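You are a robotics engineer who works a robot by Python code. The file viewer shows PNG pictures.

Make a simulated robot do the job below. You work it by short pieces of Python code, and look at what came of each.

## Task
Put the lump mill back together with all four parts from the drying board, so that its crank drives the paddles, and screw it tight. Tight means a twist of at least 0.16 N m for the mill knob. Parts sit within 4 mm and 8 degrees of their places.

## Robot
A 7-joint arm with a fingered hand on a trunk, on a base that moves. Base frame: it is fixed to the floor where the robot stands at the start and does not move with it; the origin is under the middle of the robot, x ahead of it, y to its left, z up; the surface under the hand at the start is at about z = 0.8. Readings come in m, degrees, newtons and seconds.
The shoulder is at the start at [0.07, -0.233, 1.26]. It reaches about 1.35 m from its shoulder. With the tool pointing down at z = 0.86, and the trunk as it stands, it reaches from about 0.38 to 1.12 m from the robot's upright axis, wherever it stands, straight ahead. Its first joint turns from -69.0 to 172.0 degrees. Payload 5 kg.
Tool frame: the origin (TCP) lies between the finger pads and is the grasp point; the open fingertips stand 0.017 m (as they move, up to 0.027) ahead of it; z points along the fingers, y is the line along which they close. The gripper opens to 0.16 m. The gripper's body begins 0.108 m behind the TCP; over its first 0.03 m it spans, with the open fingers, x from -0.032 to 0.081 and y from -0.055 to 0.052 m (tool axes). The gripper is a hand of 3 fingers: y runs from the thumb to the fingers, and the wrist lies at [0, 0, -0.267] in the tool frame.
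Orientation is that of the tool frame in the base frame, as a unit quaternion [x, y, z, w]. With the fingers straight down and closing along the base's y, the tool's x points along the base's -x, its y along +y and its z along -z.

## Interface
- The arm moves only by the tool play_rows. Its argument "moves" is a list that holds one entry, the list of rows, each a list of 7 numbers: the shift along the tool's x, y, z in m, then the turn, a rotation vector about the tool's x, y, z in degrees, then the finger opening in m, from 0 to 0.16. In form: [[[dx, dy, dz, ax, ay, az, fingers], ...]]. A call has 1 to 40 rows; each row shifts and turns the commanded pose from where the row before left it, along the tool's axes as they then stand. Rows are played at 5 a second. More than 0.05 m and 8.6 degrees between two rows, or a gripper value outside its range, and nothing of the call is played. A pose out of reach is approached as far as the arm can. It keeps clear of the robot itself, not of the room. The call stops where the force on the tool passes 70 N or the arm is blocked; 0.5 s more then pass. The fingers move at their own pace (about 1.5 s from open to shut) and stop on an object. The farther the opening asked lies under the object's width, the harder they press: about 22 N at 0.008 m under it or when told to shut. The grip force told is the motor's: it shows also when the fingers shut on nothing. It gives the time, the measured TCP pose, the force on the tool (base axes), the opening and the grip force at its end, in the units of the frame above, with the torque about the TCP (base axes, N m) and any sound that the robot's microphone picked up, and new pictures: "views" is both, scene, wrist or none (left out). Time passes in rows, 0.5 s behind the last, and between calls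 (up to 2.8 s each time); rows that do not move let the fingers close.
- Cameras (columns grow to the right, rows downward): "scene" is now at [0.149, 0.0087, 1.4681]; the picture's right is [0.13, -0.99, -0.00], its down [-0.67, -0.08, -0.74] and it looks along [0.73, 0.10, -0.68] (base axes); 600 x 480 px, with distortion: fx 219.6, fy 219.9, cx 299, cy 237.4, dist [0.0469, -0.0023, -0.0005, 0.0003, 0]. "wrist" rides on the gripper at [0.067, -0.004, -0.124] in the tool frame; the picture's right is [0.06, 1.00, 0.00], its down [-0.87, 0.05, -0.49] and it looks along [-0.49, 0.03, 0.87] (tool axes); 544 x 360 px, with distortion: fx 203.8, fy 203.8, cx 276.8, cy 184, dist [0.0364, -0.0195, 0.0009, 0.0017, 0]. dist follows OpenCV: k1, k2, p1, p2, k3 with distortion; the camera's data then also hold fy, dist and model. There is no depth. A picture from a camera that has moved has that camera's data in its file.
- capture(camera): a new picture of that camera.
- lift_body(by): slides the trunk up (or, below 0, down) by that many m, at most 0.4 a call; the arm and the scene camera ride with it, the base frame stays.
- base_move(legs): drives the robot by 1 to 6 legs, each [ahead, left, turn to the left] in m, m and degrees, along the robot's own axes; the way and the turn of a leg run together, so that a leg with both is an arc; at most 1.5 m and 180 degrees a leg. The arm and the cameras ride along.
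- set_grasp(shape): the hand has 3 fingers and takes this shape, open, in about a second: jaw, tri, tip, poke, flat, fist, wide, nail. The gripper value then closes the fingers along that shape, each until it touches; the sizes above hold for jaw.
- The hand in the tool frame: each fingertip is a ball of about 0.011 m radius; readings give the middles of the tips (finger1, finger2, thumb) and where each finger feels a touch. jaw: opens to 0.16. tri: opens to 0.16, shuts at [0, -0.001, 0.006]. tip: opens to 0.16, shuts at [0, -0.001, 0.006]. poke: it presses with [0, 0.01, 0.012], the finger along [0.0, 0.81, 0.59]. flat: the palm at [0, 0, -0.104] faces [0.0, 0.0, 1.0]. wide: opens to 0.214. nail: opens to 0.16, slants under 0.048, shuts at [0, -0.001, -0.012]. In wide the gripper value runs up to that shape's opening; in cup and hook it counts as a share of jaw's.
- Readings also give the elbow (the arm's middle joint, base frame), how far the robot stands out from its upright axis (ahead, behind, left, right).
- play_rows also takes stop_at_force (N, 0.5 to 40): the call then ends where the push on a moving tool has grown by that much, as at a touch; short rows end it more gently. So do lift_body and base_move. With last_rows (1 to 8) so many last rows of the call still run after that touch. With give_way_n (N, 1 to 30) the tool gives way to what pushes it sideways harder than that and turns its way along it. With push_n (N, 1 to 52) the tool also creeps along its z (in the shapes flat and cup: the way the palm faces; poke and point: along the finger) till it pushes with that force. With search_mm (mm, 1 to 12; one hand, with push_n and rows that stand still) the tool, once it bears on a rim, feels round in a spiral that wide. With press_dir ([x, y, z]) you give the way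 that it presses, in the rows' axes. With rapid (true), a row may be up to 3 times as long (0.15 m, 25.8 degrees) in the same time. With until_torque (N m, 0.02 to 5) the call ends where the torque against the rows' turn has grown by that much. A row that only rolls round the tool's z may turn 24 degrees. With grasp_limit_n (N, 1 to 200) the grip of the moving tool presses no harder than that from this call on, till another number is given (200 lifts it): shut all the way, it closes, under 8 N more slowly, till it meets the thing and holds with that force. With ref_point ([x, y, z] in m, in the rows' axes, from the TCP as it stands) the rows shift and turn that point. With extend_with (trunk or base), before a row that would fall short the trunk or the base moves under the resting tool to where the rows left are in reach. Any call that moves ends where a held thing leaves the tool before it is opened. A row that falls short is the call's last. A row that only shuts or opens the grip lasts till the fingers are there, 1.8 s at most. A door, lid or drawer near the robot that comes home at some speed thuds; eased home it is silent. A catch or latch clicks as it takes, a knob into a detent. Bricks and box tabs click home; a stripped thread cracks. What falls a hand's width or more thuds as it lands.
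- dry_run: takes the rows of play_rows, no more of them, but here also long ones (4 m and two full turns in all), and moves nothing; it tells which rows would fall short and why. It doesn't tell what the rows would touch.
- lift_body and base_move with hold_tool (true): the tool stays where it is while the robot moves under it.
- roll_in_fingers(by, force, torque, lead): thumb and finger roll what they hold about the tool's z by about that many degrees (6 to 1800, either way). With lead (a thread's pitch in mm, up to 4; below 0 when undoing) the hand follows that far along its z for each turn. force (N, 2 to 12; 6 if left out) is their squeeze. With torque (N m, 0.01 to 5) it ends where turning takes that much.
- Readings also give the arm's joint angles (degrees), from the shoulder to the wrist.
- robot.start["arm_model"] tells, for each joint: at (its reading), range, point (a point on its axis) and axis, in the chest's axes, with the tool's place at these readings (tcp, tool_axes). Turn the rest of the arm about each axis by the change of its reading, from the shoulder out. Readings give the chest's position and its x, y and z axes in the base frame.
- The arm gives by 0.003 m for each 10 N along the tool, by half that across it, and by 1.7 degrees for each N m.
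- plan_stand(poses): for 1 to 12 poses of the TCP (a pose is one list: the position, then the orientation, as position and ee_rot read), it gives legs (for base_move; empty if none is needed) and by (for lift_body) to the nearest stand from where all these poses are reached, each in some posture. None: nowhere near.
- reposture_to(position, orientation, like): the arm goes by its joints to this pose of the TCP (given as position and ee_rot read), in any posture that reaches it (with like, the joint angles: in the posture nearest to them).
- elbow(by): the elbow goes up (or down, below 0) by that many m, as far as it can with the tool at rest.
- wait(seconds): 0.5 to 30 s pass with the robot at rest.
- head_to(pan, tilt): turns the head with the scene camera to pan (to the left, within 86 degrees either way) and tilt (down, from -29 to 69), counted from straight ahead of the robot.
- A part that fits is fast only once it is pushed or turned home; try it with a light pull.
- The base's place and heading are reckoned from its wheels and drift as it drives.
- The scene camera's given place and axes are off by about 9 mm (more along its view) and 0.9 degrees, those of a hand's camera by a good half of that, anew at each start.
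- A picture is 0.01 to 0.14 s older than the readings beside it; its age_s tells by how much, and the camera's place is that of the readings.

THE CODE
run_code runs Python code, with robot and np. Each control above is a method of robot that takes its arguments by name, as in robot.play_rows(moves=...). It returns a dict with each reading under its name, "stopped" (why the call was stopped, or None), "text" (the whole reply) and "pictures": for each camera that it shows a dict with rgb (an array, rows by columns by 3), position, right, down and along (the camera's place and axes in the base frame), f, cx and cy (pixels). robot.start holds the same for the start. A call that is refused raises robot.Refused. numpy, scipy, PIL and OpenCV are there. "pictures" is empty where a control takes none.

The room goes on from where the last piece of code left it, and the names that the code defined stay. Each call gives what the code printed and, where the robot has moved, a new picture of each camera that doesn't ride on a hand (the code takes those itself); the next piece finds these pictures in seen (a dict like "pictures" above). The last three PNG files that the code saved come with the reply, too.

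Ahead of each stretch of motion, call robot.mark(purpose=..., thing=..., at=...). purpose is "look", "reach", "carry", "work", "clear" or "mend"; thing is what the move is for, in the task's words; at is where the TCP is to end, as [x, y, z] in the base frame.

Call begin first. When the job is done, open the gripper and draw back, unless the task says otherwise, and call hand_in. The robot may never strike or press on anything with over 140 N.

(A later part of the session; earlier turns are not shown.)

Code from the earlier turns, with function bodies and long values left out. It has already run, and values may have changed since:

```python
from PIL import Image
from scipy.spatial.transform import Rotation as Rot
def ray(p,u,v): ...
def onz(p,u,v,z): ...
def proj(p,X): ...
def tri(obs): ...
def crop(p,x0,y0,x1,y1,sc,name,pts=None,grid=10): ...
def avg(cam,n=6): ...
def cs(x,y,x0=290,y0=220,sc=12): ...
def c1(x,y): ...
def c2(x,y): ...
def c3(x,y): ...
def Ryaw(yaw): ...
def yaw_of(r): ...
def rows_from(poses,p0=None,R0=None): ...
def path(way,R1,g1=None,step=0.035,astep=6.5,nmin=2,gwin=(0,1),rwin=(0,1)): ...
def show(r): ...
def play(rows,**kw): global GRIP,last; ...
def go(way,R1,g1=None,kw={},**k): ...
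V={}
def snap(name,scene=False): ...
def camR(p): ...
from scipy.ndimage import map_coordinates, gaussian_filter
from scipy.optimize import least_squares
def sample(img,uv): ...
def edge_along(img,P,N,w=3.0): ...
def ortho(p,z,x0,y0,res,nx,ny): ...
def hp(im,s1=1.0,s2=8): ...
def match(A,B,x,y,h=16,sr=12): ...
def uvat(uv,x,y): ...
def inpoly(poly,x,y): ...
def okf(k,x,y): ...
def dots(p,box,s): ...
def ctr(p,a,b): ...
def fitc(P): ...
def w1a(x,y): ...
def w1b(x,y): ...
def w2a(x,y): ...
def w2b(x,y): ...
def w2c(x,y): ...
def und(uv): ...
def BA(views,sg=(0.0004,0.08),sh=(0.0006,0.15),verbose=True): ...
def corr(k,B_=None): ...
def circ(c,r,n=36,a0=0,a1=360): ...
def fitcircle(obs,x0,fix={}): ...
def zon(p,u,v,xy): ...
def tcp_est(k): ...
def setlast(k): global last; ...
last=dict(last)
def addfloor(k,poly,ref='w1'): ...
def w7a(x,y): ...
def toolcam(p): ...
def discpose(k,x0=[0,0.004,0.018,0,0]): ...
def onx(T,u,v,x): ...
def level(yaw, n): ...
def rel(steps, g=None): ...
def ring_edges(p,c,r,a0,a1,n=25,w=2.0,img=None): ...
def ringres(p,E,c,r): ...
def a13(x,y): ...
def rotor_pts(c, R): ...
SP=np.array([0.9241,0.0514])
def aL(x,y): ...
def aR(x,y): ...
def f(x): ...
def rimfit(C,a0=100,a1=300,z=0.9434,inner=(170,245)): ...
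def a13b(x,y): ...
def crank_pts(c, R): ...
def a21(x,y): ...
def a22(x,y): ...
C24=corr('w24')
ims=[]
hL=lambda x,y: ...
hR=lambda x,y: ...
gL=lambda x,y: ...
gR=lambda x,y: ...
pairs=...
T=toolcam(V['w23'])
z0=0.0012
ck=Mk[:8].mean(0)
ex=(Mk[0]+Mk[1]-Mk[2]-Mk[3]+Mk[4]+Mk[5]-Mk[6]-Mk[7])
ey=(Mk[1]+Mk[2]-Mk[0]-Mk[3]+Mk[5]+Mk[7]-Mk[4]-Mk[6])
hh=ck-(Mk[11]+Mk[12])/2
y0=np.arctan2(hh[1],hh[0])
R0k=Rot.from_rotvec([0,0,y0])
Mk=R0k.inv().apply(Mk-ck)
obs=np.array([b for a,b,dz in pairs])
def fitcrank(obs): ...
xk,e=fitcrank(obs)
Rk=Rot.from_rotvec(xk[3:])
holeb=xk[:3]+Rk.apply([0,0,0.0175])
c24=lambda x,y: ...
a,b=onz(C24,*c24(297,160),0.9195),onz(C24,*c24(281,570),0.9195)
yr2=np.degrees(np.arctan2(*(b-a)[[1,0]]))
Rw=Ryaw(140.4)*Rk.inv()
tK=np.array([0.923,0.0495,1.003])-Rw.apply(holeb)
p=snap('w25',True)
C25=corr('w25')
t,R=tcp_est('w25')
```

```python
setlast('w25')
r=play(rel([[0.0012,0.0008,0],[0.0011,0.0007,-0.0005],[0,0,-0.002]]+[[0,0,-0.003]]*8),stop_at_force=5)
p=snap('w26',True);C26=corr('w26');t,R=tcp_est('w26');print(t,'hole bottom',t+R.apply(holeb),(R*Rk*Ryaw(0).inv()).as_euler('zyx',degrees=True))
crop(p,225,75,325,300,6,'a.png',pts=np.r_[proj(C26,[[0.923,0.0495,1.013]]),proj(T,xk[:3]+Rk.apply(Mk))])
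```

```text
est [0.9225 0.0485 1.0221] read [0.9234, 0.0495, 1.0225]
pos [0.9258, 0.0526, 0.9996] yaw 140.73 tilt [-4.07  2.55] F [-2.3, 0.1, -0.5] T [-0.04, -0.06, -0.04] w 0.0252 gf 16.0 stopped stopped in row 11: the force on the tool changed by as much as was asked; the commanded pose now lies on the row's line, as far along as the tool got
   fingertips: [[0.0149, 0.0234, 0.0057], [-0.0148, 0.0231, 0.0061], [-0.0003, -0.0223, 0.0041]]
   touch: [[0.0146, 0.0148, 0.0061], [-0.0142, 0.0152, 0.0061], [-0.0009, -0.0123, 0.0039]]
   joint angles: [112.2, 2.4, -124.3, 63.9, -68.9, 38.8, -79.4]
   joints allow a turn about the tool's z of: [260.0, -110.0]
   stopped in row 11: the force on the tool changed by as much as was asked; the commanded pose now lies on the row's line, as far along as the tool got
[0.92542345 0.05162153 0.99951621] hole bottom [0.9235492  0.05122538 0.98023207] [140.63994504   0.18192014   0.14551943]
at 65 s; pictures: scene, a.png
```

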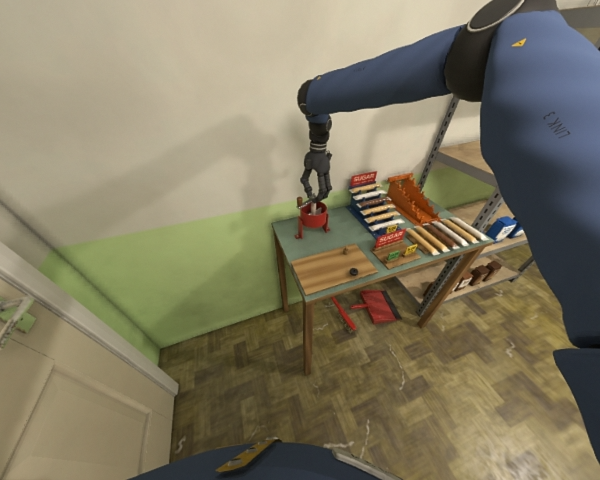

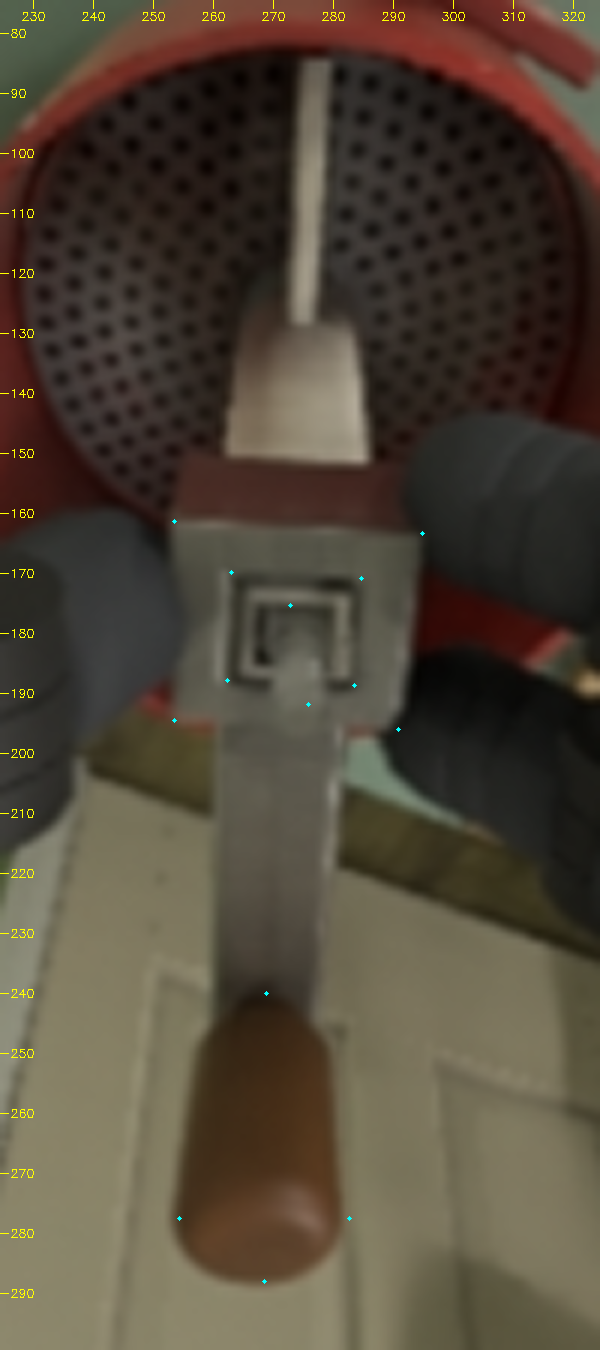

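```python
robot.mark(purpose='clear',thing='crank',at=[0.925,0.051,1.06])
play([[0,0,0,0,0,0,0.042]])
p=snap('w27');C27=corr('w27')
crop(p,225,75,325,300,6,'a.png',pts=np.r_[proj(T,xk[:3]+Rk.apply(Mk))])
crop(V['w12'],260,262,298,328,14,'b.png')
C12=corr('w12')
zz=np.arange(0.999,1.0125,0.0001);dirc=(C12['position'][:2]-SP);dirc/=np.linalg.norm(dirc)
prof=np.mean([sample(V['w12']['rgb'].mean(2),proj(C12,np.c_[np.tile(SP+0.003*Rot.from_euler('z',a,degrees=True).apply([*dirc,0])[:2],(len(zz),1)),zz])) for a in(-20,-10,0,10,20,30)],0)
d=prof-gaussian_filter(prof,12);fr=np.arange(0.2,2.0,0.02);A=[abs((d*np.hanning(len(d))*np.exp(2j*np.pi*f*zz*1e3)).sum()) for f in fr]
print([(round(1/fr[i],2),round(A[i])) for i in range(1,len(fr)-1) if A[i]>A[i-1] and A[i]>A[i+1]])
```

```text
pos [0.926, 0.0526, 0.9993] yaw 140.83 tilt [-4.15  2.69] F [0.0, -0.1, 0.7] T [-0.01, 0.01, -0.02] w 0.0417 gf 0.0 stopped None
   mean force: [-0.6, -0.15, 0.35]
   fingertips: [[0.0145, 0.0309, 0.0065], [-0.0148, 0.031, 0.0067], [-0.0002, -0.0329, 0.005]]
   joint angles: [112.2, 2.4, -124.3, 63.9, -68.8, 38.8, -79.4]
   joints allow a turn about the tool's z of: [260.0, -110.0]
[(np.float64(2.94), 156), (np.float64(2.0), 152), (np.float64(1.47), 149), (np.float64(1.25), 79), (np.float64(1.0), 123), (np.float64(0.85), 24), (np.float64(0.64), 7), (np.float64(0.56), 7)]
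at 66 s; pictures: scene, a.png, b.png
```

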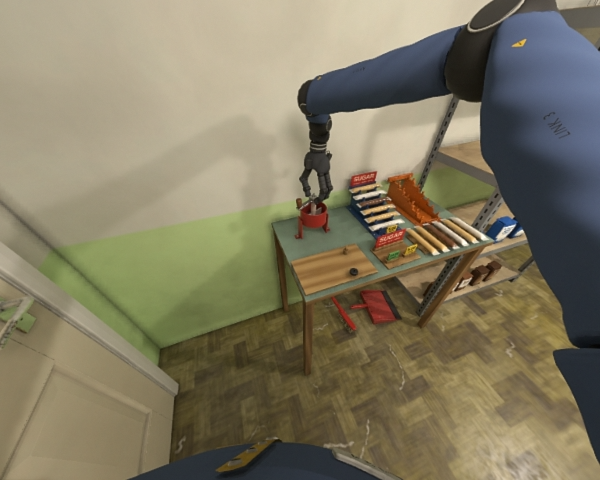

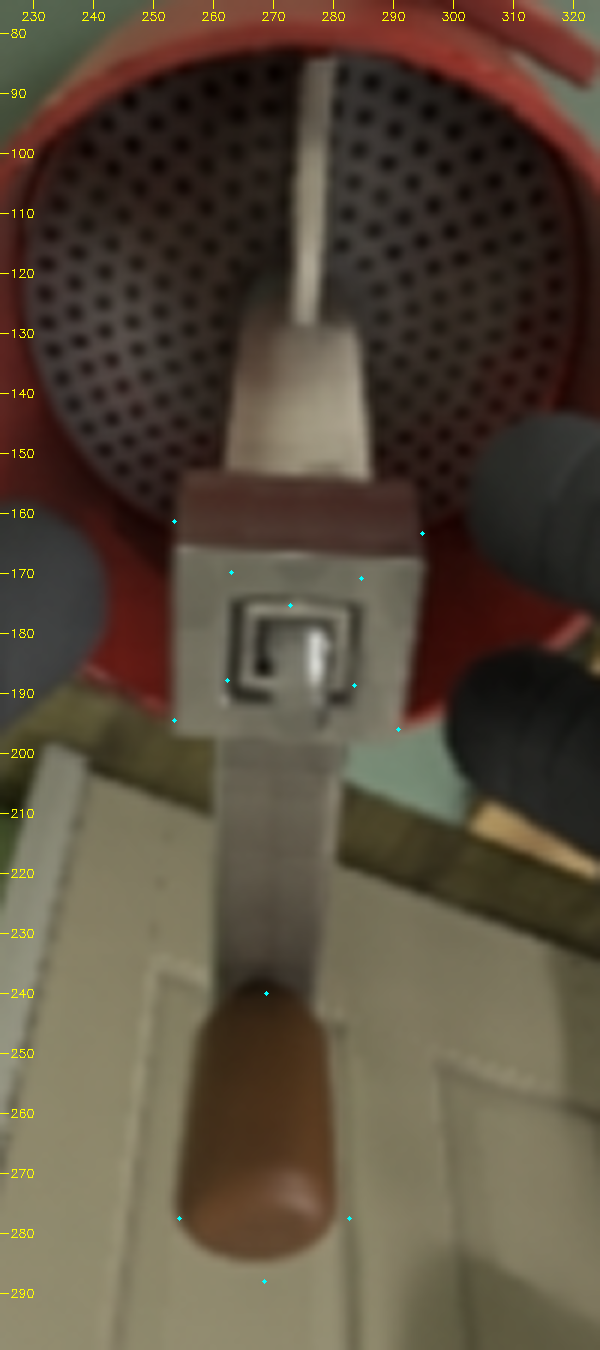

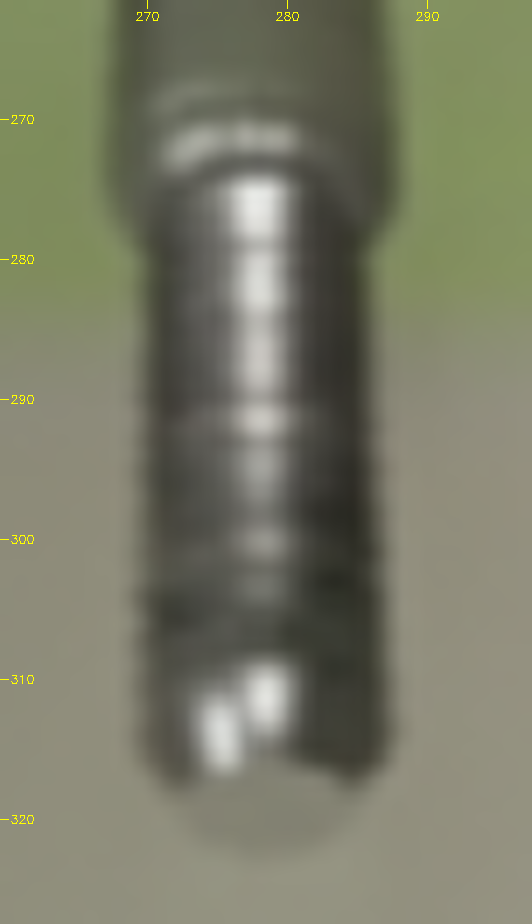

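```python
setlast('w27');p0=np.array(last['position'])
KN=np.array([0.690,-0.1245]);RN=Ryaw(140)
robot.mark(purpose='reach',thing='mill knob',at=[float(KN[0]),float(KN[1]),0.829])
go([[p0[0],p0[1],1.075],[0.82,-0.03,1.06],[KN[0],KN[1],0.96],[KN[0],KN[1],0.895]],RN,0.10,step=0.038,gwin=(0.15,1),rwin=(0.1,0.6))
last=robot.set_grasp(shape='tip');GRIP=0.16;show(last)
p=snap('w28',True);C28=corr('w28');print(tcp_est('w28')[0])
crop(p,0,0,544,360,2.4,'w.png',grid=20,pts=proj(C28,[[*KN,0.8287]]))
crop(p,245,115,305,175,14,'a.png',pts=proj(C28,circ([*KN,0.8287],0.016,12)))
crop(V['w28_s'],280,170,400,290,8,'s.png')
```

```text
est [0.9256 0.0516 0.9992] read [0.926, 0.0526, 0.9993]
pos [0.6918, -0.1232, 0.8928] yaw 140.23 tilt [-0.25 -0.03] F [-0.1, -0.1, -0.5] T [0.01, 0.03, 0.01] w 0.099 gf 0.2 stopped None
   fingertips: [[0.0146, 0.0605, 0.0067], [-0.0153, 0.0602, 0.0067], [0.0003, -0.0619, 0.0054]]
   joint angles: [113.3, 29.2, -122.7, 114.0, -63.3, 10.2, -58.7]
   joints allow a turn about the tool's z of: [230.0, -120.0]
pos [0.6918, -0.123, 0.893] yaw 140.23 tilt [-0.25 -0.03] F [0.6, 0.1, 0.4] T [-0.02, -0.01, -0.03] w 0.1589 gf 0.0 stopped None
   fingertips: [[0.0151, 0.0889, 0.0072], [-0.0144, 0.09, 0.006], [0.0001, -0.0913, 0.0052]]
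   joint angles: [113.3, 29.2, -122.7, 114.0, -63.3, 10.2, -58.7]
[ 0.69061035 -0.12402412  0.89380837]
at 70 s; pictures: scene, w.png, a.png, s.png
```

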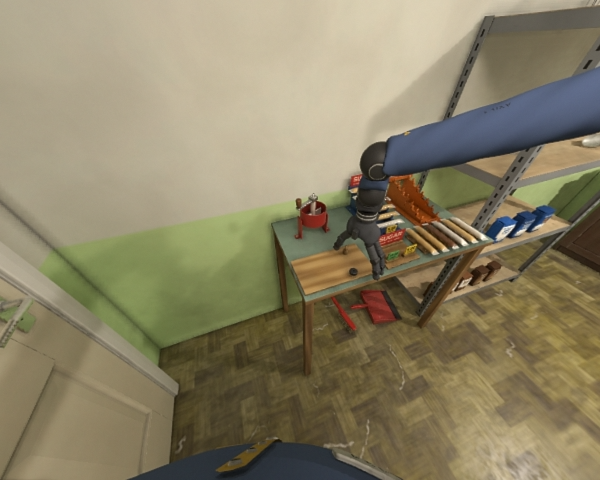

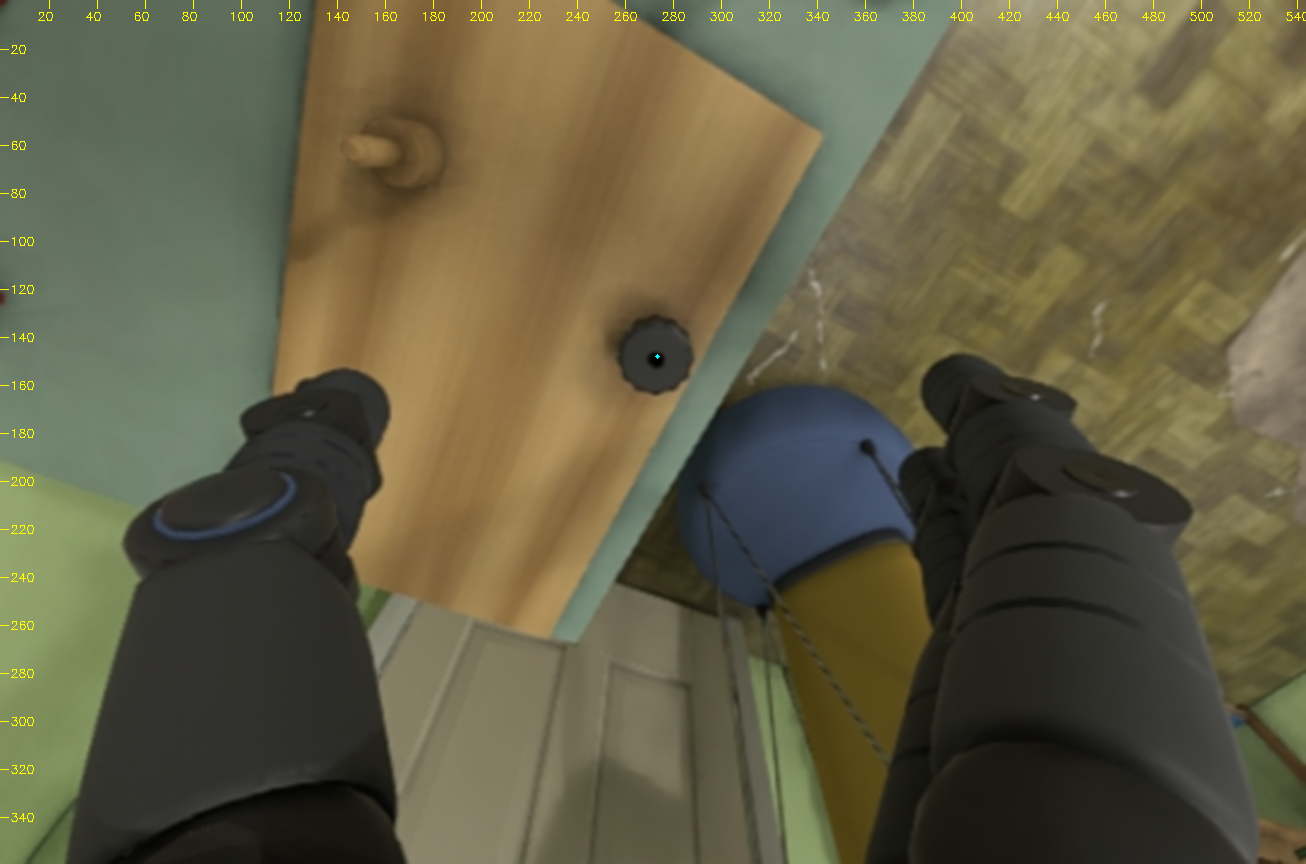

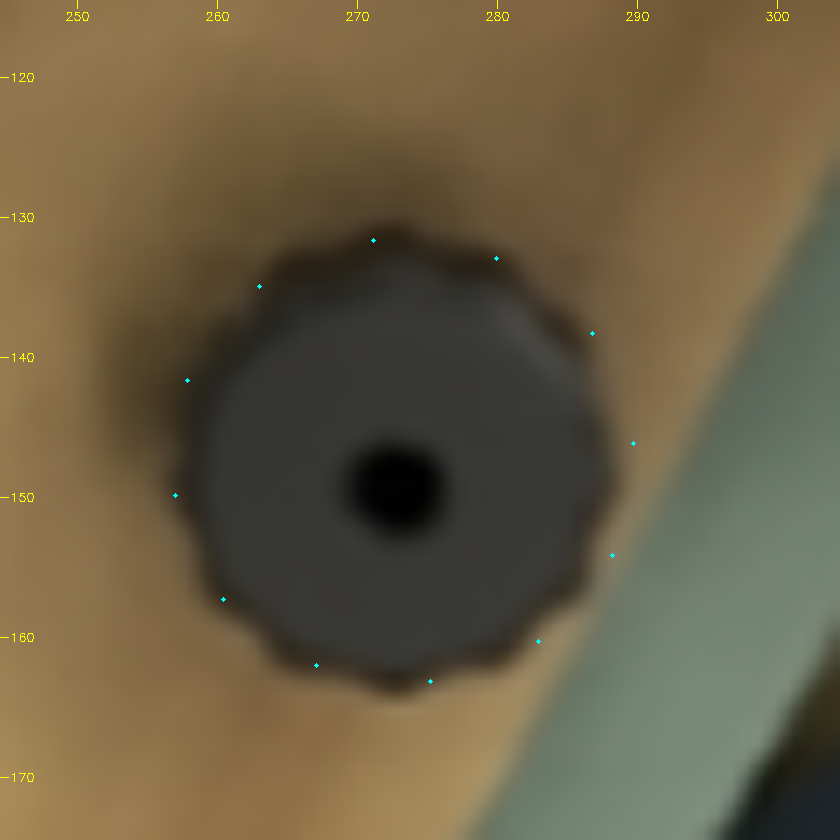

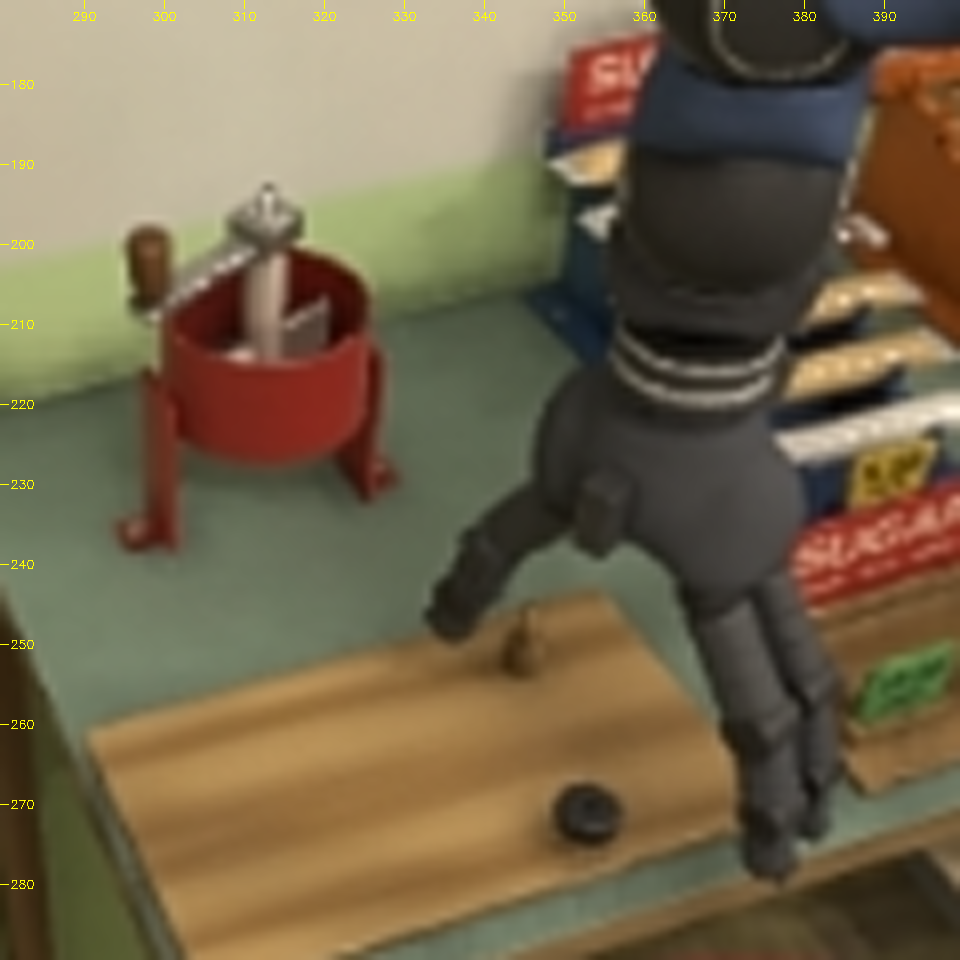

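```python
kn=onz(C28,*cs(397,489,245,115,14),0.8287);print(kn)
setlast('w28')
tN=np.array([kn[0],kn[1],0.829])-RN.apply([0,0.002,0])
go([[tN[0],tN[1],0.86],tN],RN,0.046,step=0.0065,gwin=(0,0.8),kw=dict(stop_at_force=2.5))
p=snap('w29');C29=corr('w29');print(tcp_est('w29')[0],tN)
crop(p,200,120,360,240,7,'a.png',pts=proj(C29,circ(kn,0.0155,12)))
```

```text
[ 0.68915429 -0.12330446  0.8287    ]
est [ 0.6906 -0.124   0.8938] read [0.6918, -0.123, 0.893]
pos [0.6902, -0.1217, 0.8294] yaw 139.65 tilt [ 0.36 -0.01] F [0.1, -0.4, -0.6] T [-0.01, -0.04, 0.04] w 0.0451 gf 0.1 stopped None
   fingertips: [[0.0152, 0.0343, 0.0065], [-0.014, 0.033, 0.007], [-0.0002, -0.0344, 0.0046]]
   joint angles: [108.5, 28.3, -124.7, 112.7, -60.4, 5.0, -58.7]
   joints allow a turn about the tool's z of: [230.0, -120.0]
[ 0.68960295 -0.12253598  0.82953591] [ 0.69043986 -0.12177238  0.829     ]
at 74 s; pictures: scene, a.png
```

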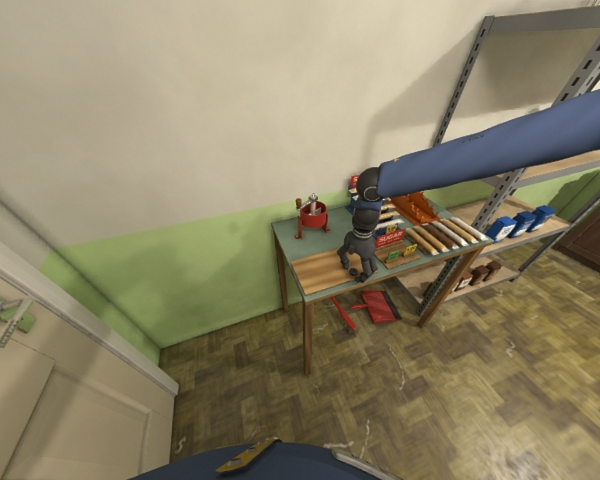

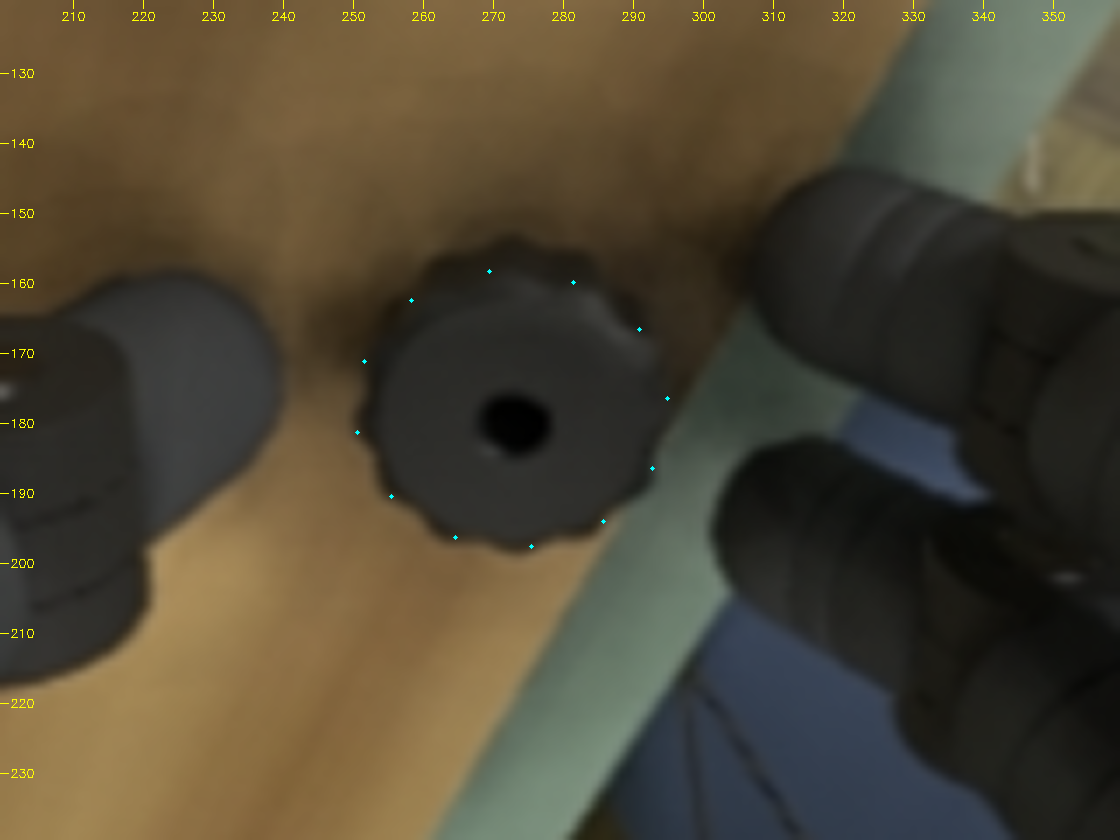

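```python
T=toolcam(V['w29']);print(onz(T,*cs(515,425,200,120,7),0.001))
play([[-0.0003,-0.0008,0.0003,0,0,0,0.036],[0,0,0,0,0,0,0.0],[0,0,0,0,0,0,0.0]],grasp_limit_n=16)
p=snap('w30');C30=corr('w30');print(tcp_est('w30')[0])
crop(p,230,135,320,220,12,'a.png')
```

```text
[-0.00093283  0.00127837  0.001     ]
pos [0.6906, -0.1214, 0.8292] yaw 139.65 tilt [ 0.36 -0.01] F [-0.5, -0.1, 0.4] T [-0.02, -0.01, 0.01] w 0.0213 gf 10.8 stopped None
   mean force: [0.02, -0.24, 0.4]
   fingertips: [[0.0149, 0.0224, 0.0066], [-0.0149, 0.02, 0.0056], [0.0, -0.0226, 0.0041]]
   touch: [[0.0096, 0.0163, 0.0062], [-0.0098, 0.0126, 0.0055], [0.0024, -0.012, 0.0055]]
   joint angles: [108.4, 28.2, -124.7, 112.7, -60.4, 5.0, -58.6]
   joints allow a turn about the tool's z of: [230.0, -120.0]
[ 0.6898409  -0.12212013  0.82937203]
at 76 s; pictures: scene, a.png
```

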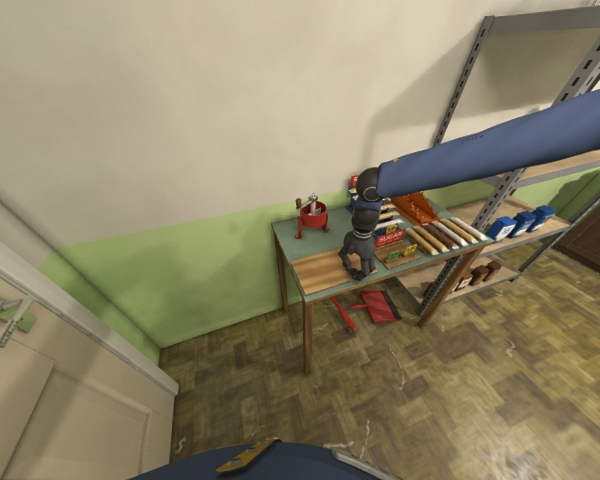

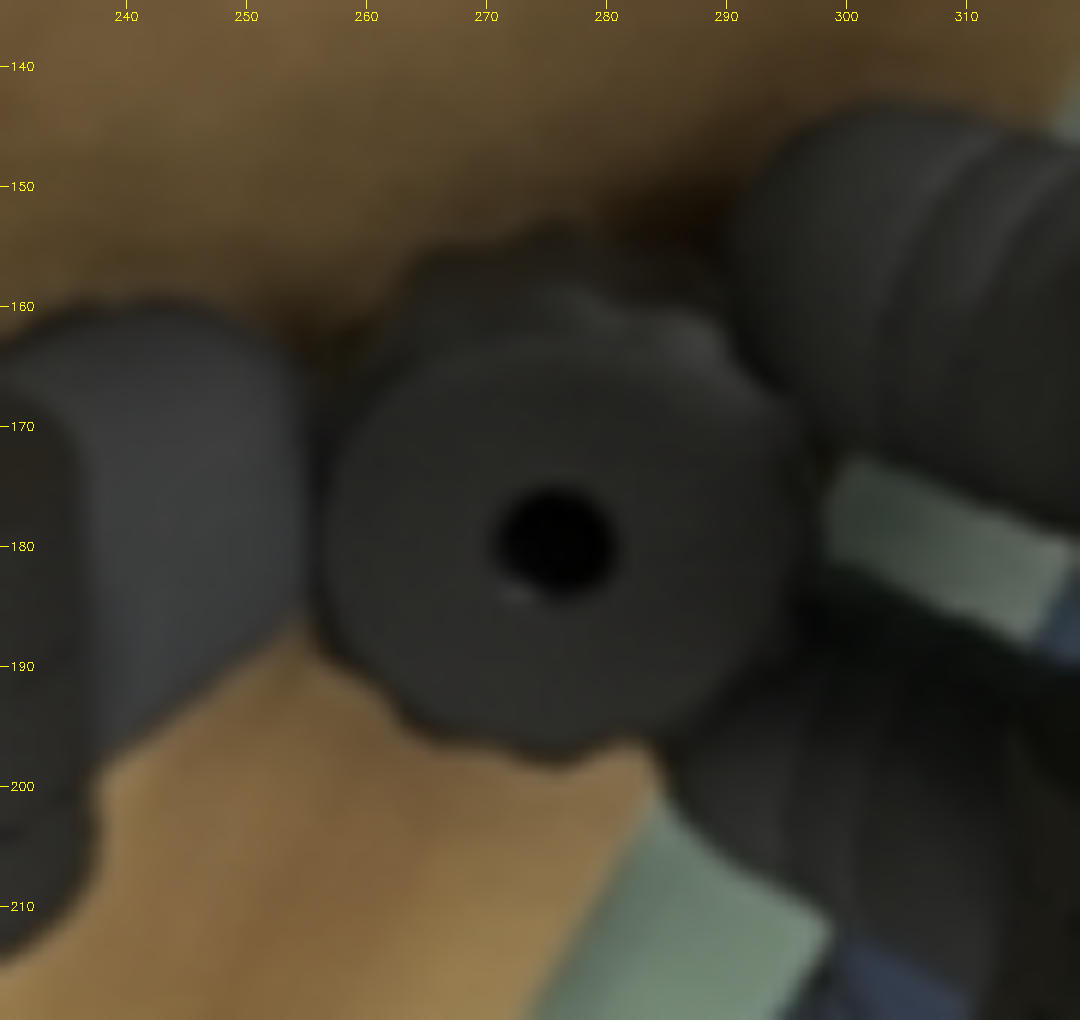

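```python
kt=onz(T,*cs(555,543,230,135,12),0.0008);print(kt)
setlast('w30');p0=np.array(last['position'])
tN=np.array([0.9235,0.0505,1.044])-RN.apply([kt[0],kt[1],0])
robot.mark(purpose='carry',thing='mill knob',at=[float(tN[0]),float(tN[1]),1.03])
go([[p0[0],p0[1],0.92],[0.81,-0.035,1.06],[0.90,0.033,1.062],tN],RN,step=0.036)
p=snap('w31',True);C31=corr('w31');t,R=tcp_est('w31');print(t,tN,t+R.apply(kt))
print(rimfit(C31,215,400,inner=(280,355)))
crop(p,230,125,320,220,11,'a.png',pts=proj(C31,[[0.9235,0.0505,1.013]]))
crop(p,200,60,350,320,4.5,'b.png',pts=proj(C31,np.r_[circ([0.9235,0.0505,0.9434],0.0575,36)]))
```

```text
[-0.00035436  0.00312287  0.0008    ]
est [ 0.6898 -0.1221  0.8294] read [0.6906, -0.1214, 0.8292]
pos [0.9272, 0.0544, 1.0419] yaw 140.23 tilt [ 0.1 -0.4] F [0.0, -0.2, -0.8] T [0.02, 0.0, -0.02] w 0.0204 gf 16.1 stopped None
   fingertips: [[0.0153, 0.0221, 0.0069], [-0.0144, 0.0187, 0.0062], [0.0002, -0.0214, 0.0037]]
   touch: [[0.0094, 0.0157, 0.0062], [-0.0091, 0.0125, 0.0061], [0.0008, -0.0116, 0.0059]]
   joint angles: [115.5, 2.0, -123.1, 66.0, -71.1, 35.4, -77.6]
   joints allow a turn about the tool's z of: [250.0, -110.0]
[0.92679803 0.05302232 1.04186118] [0.9257788  0.05266447 1.044     ] [0.92452947 0.05084659 1.04106261]
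(array([0.9241, 0.0502, 0.9434]), np.float64(0.25))
at 80 s; pictures: scene, a.png, b.png
```

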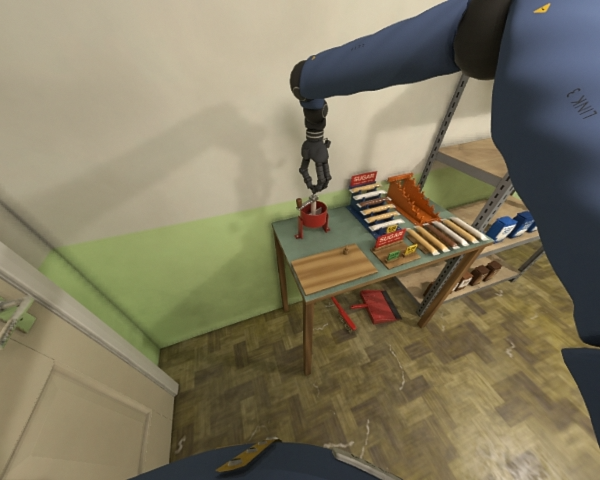

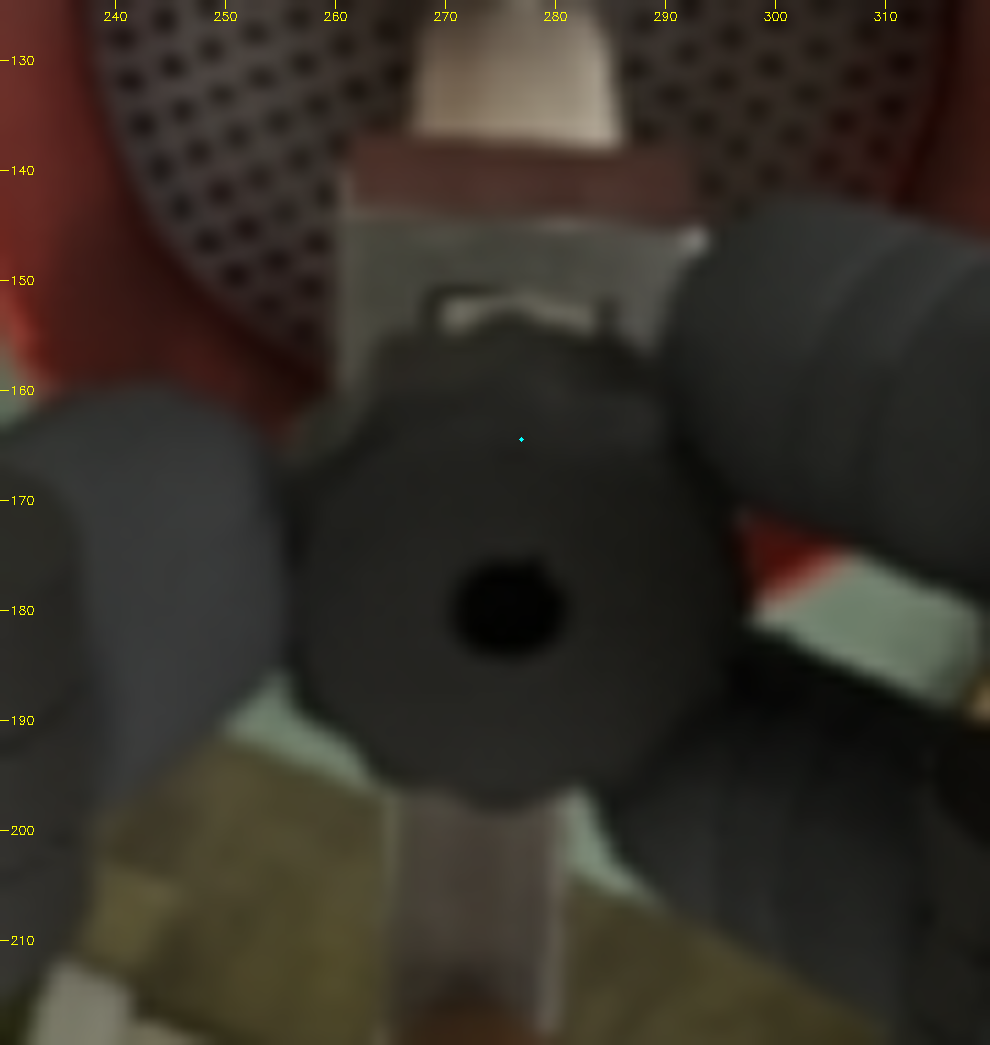

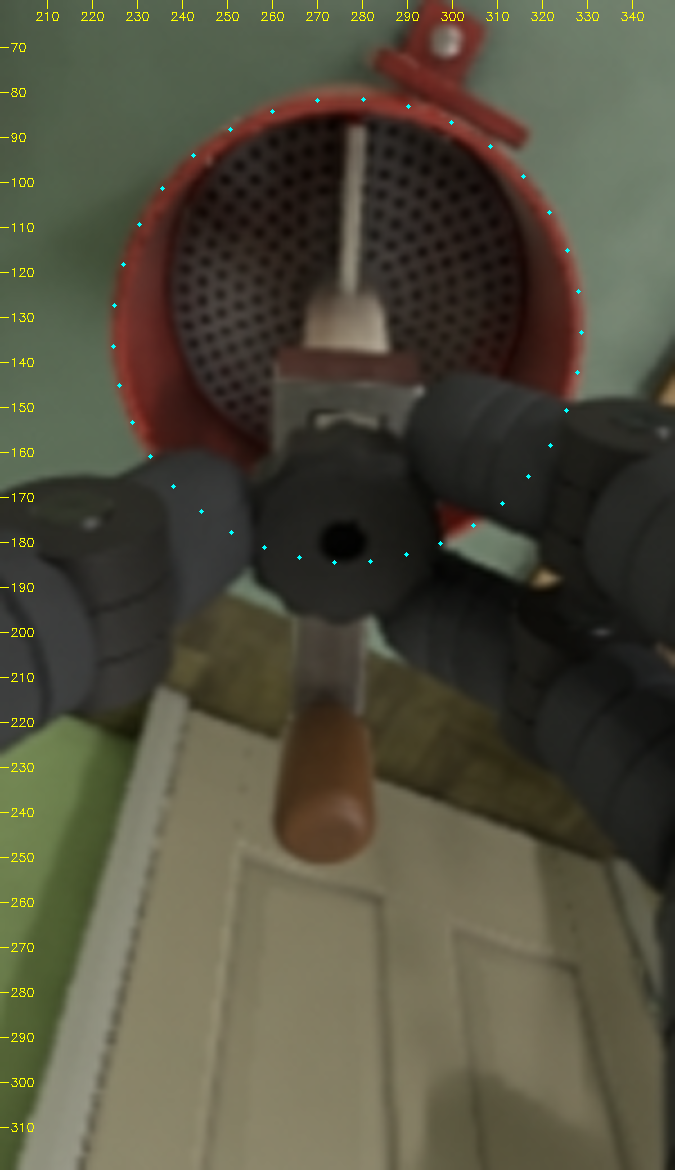

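```python
q=onz(C31,*cs(518,297,230,125,11),0.9975);print(q[:2]+0.0059*np.array([np.cos(np.radians(140.3)),np.sin(np.radians(140.3))]))
setlast('w31')
r=play(rel([[-0.0005,-0.0004,-0.003],[0,0,-0.003]]+[[0,0,-0.002]]*10),stop_at_force=3)
p=snap('w32',True);C32=corr('w32');t,R=tcp_est('w32');print(t,t+R.apply(kt))
print(rimfit(C32,215,400,inner=(280,355)))
crop(p,230,125,320,220,11,'a.png',pts=proj(C32,[[0.924,0.0504,1.013]]))
crop(V['w32_s'],285,165,345,225,14,'s.png')
```

```text
[0.9235175  0.05114591]
est [0.9268 0.053  1.0419] read [0.9272, 0.0544, 1.0419]
pos [0.9272, 0.054, 1.0328] yaw 140.12 tilt [ 0.1 -0.4] F [0.2, 0.3, -0.2] T [0.04, 0.0, 0.02] w 0.0206 gf 15.8 stopped stopped in row 6: the force on the tool changed by as much as was asked; the commanded pose now lies on the row's line, as far along as the tool got
   fingertips: [[0.0153, 0.0221, 0.0069], [-0.0144, 0.0187, 0.0062], [0.0002, -0.0214, 0.0037]]
   touch: [[0.0093, 0.0164, 0.006], [-0.0102, 0.0135, 0.0057], [0.0006, -0.0118, 0.0052]]
   joint angles: [114.9, 2.2, -123.0, 66.5, -70.7, 34.7, -77.1]
   joints allow a turn about the tool's z of: [250.0, -110.0]
   stopped in row 6: the force on the tool changed by as much as was asked; the commanded pose now lies on the row's line, as far along as the tool got
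[0.92475493 0.05386635 1.03334559] [0.92248469 0.05168989 1.0325538 ]
(array([0.9231, 0.0506, 0.9434]), np.float64(0.33))
at 82 s; pictures: scene, a.png, s.png
```

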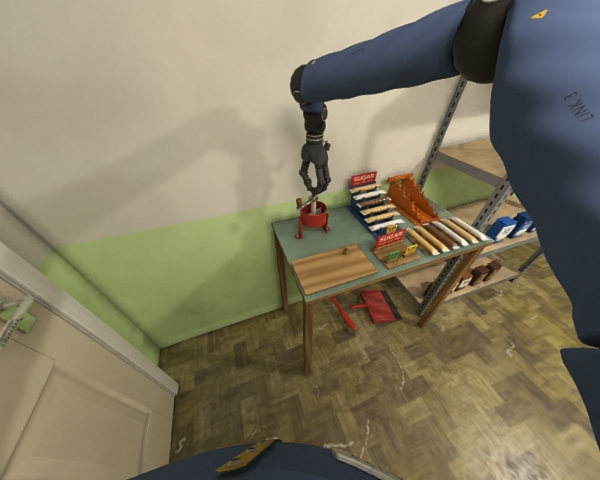

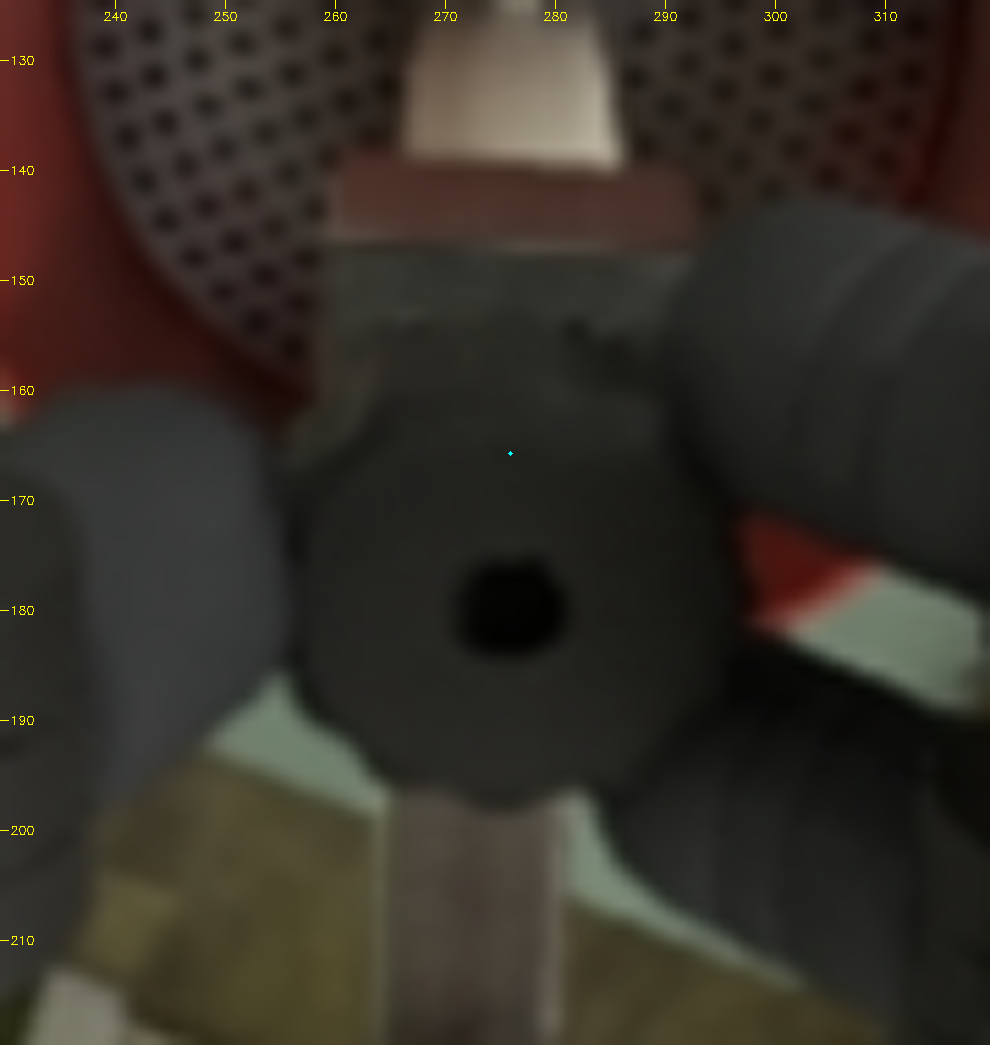

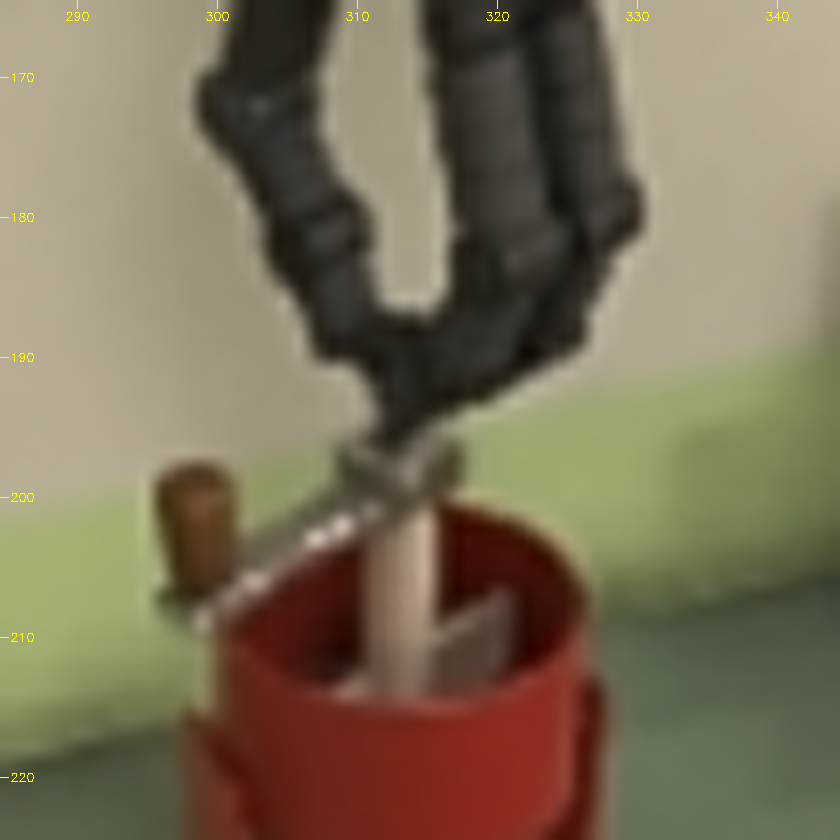

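```python
robot.mark(purpose='work',thing='mill knob',at=[0.926,0.053,1.018])
r=play([[0,0,0,0,0,0,0.0]]*3,push_n=6,search_mm=3)
p=snap('w33',True);C33=corr('w33');t,R=tcp_est('w33');print(t,t+R.apply(kt))
print(rimfit(C33,215,400,inner=(280,355)))
crop(p,230,125,320,220,11,'a.png',pts=proj(C33,[[0.924,0.0504,1.013]]))
```

```text
pos [0.9253, 0.055, 1.0212] yaw 140.23 tilt [ 0.1 -0.4] F [-1.1, 1.2, 5.0] T [-0.03, 0.02, 0.02] w 0.0207 gf 15.9 stopped None
   mean force: [-0.59, -0.77, 3.78]
   fingertips: [[0.0144, 0.0217, 0.0054], [-0.0155, 0.0195, 0.0058], [-0.0005, -0.0205, 0.0041]]
   touch: [[0.0094, 0.0174, 0.0069], [-0.0105, 0.0136, 0.0057], [0.0019, -0.0111, 0.0041]]
   joint angles: [113.9, 2.3, -122.6, 66.4, -70.8, 33.7, -77.3]
   joints allow a turn about the tool's z of: [250.0, -110.0]
   the tool went since the first touch: [0.0005, 0.0004, -0.0006]
[0.92466241 0.05350244 1.02159807] [0.922395   0.05132203 1.02080904]
(array([0.9236, 0.0516, 0.9434]), np.float64(0.56))
at 100 s; pictures: scene, a.png
```

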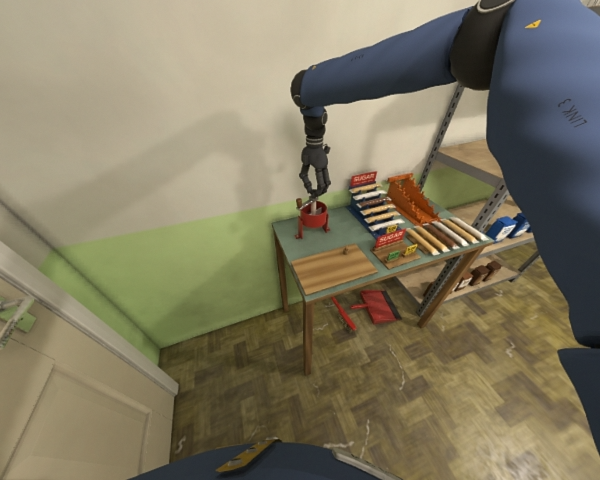

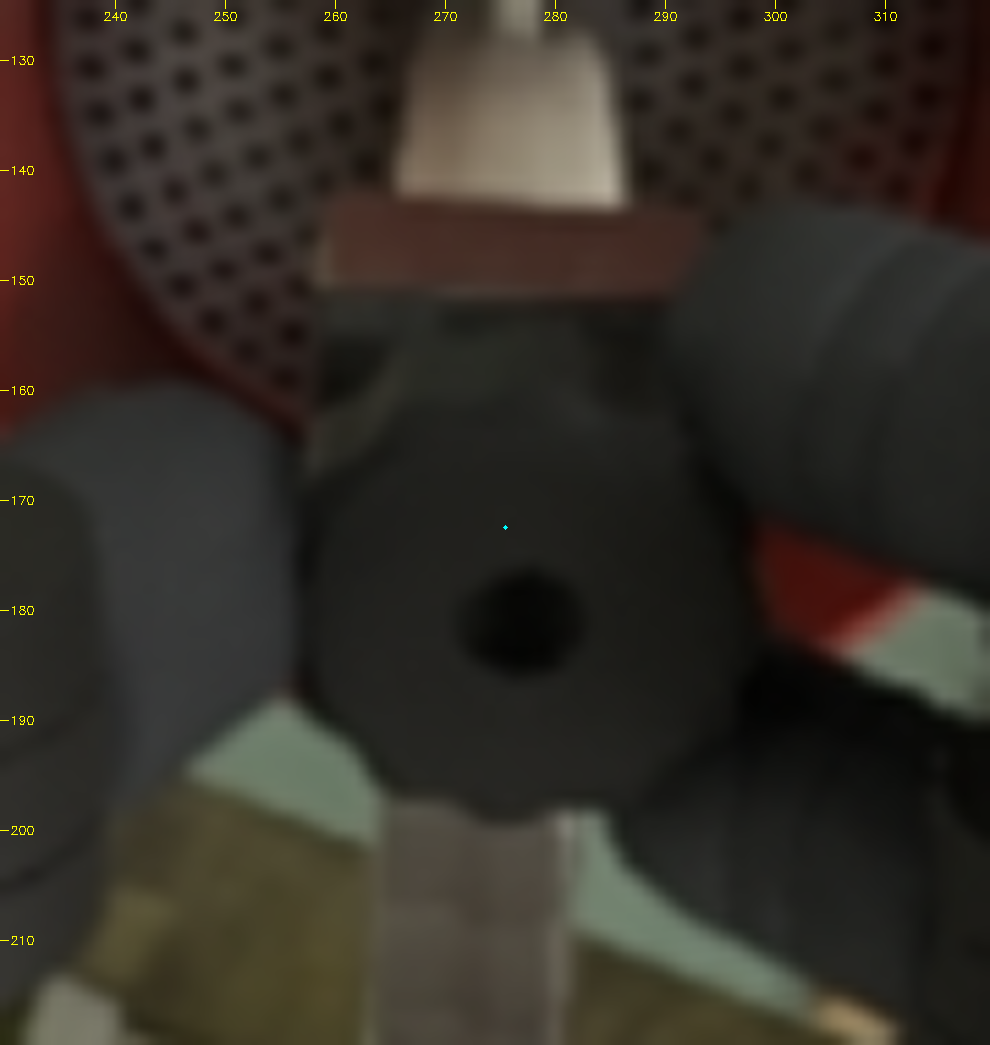

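```python
kt2=onz(T,*cs(521,622,230,125,11),0.0002);print(kt2)
rp=[float(kt2[0]),float(kt2[1]),0.0]
z0=last['position'][2]
try:
    r=play([[0,0,0,0,0,a,0.0] for a in [8,14]+[20]*10+[12,6]],push_n=4,until_torque=0.15,ref_point=rp)
except robot.Refused as e:
    print('refused',e)
    r=play([[0,0,0,0,0,8.5,0.0]]*28,push_n=4,until_torque=0.15,ref_point=rp)
p=snap('w34',True);C34=corr('w34');t,R=tcp_est('w34');print(t,t+R.apply(kt2))
crop(p,200,60,350,260,5,'a.png')
crop(V['w34_s'],285,165,345,225,14,'s.png')
```

```text
[-0.00101176  0.00393665  0.0002    ]
pos [0.9197, 0.0518, 1.0211] yaw -99.98 tilt [ 0.05 -0.41] F [3.8, -1.2, 3.8] T [-0.04, -0.08, -0.01] w 0.0207 gf 16.0 stopped None
   fingertips: [[0.0149, 0.0211, 0.006], [-0.0155, 0.0195, 0.0058], [-0.0005, -0.0205, 0.0041]]
   touch: [[0.0092, 0.0158, 0.0064], [-0.0099, 0.0139, 0.0055], [0.0011, -0.0119, 0.004]]
   joint angles: [106.3, 5.6, -105.9, 63.8, -84.8, 20.3, 156.6]
   joints allow a turn about the tool's z of: [10.0, -350.0]
[0.92120111 0.04991144 1.02192626] [0.92490656 0.0482394  1.02173965]
at 104 s; pictures: scene, a.png, s.png
```

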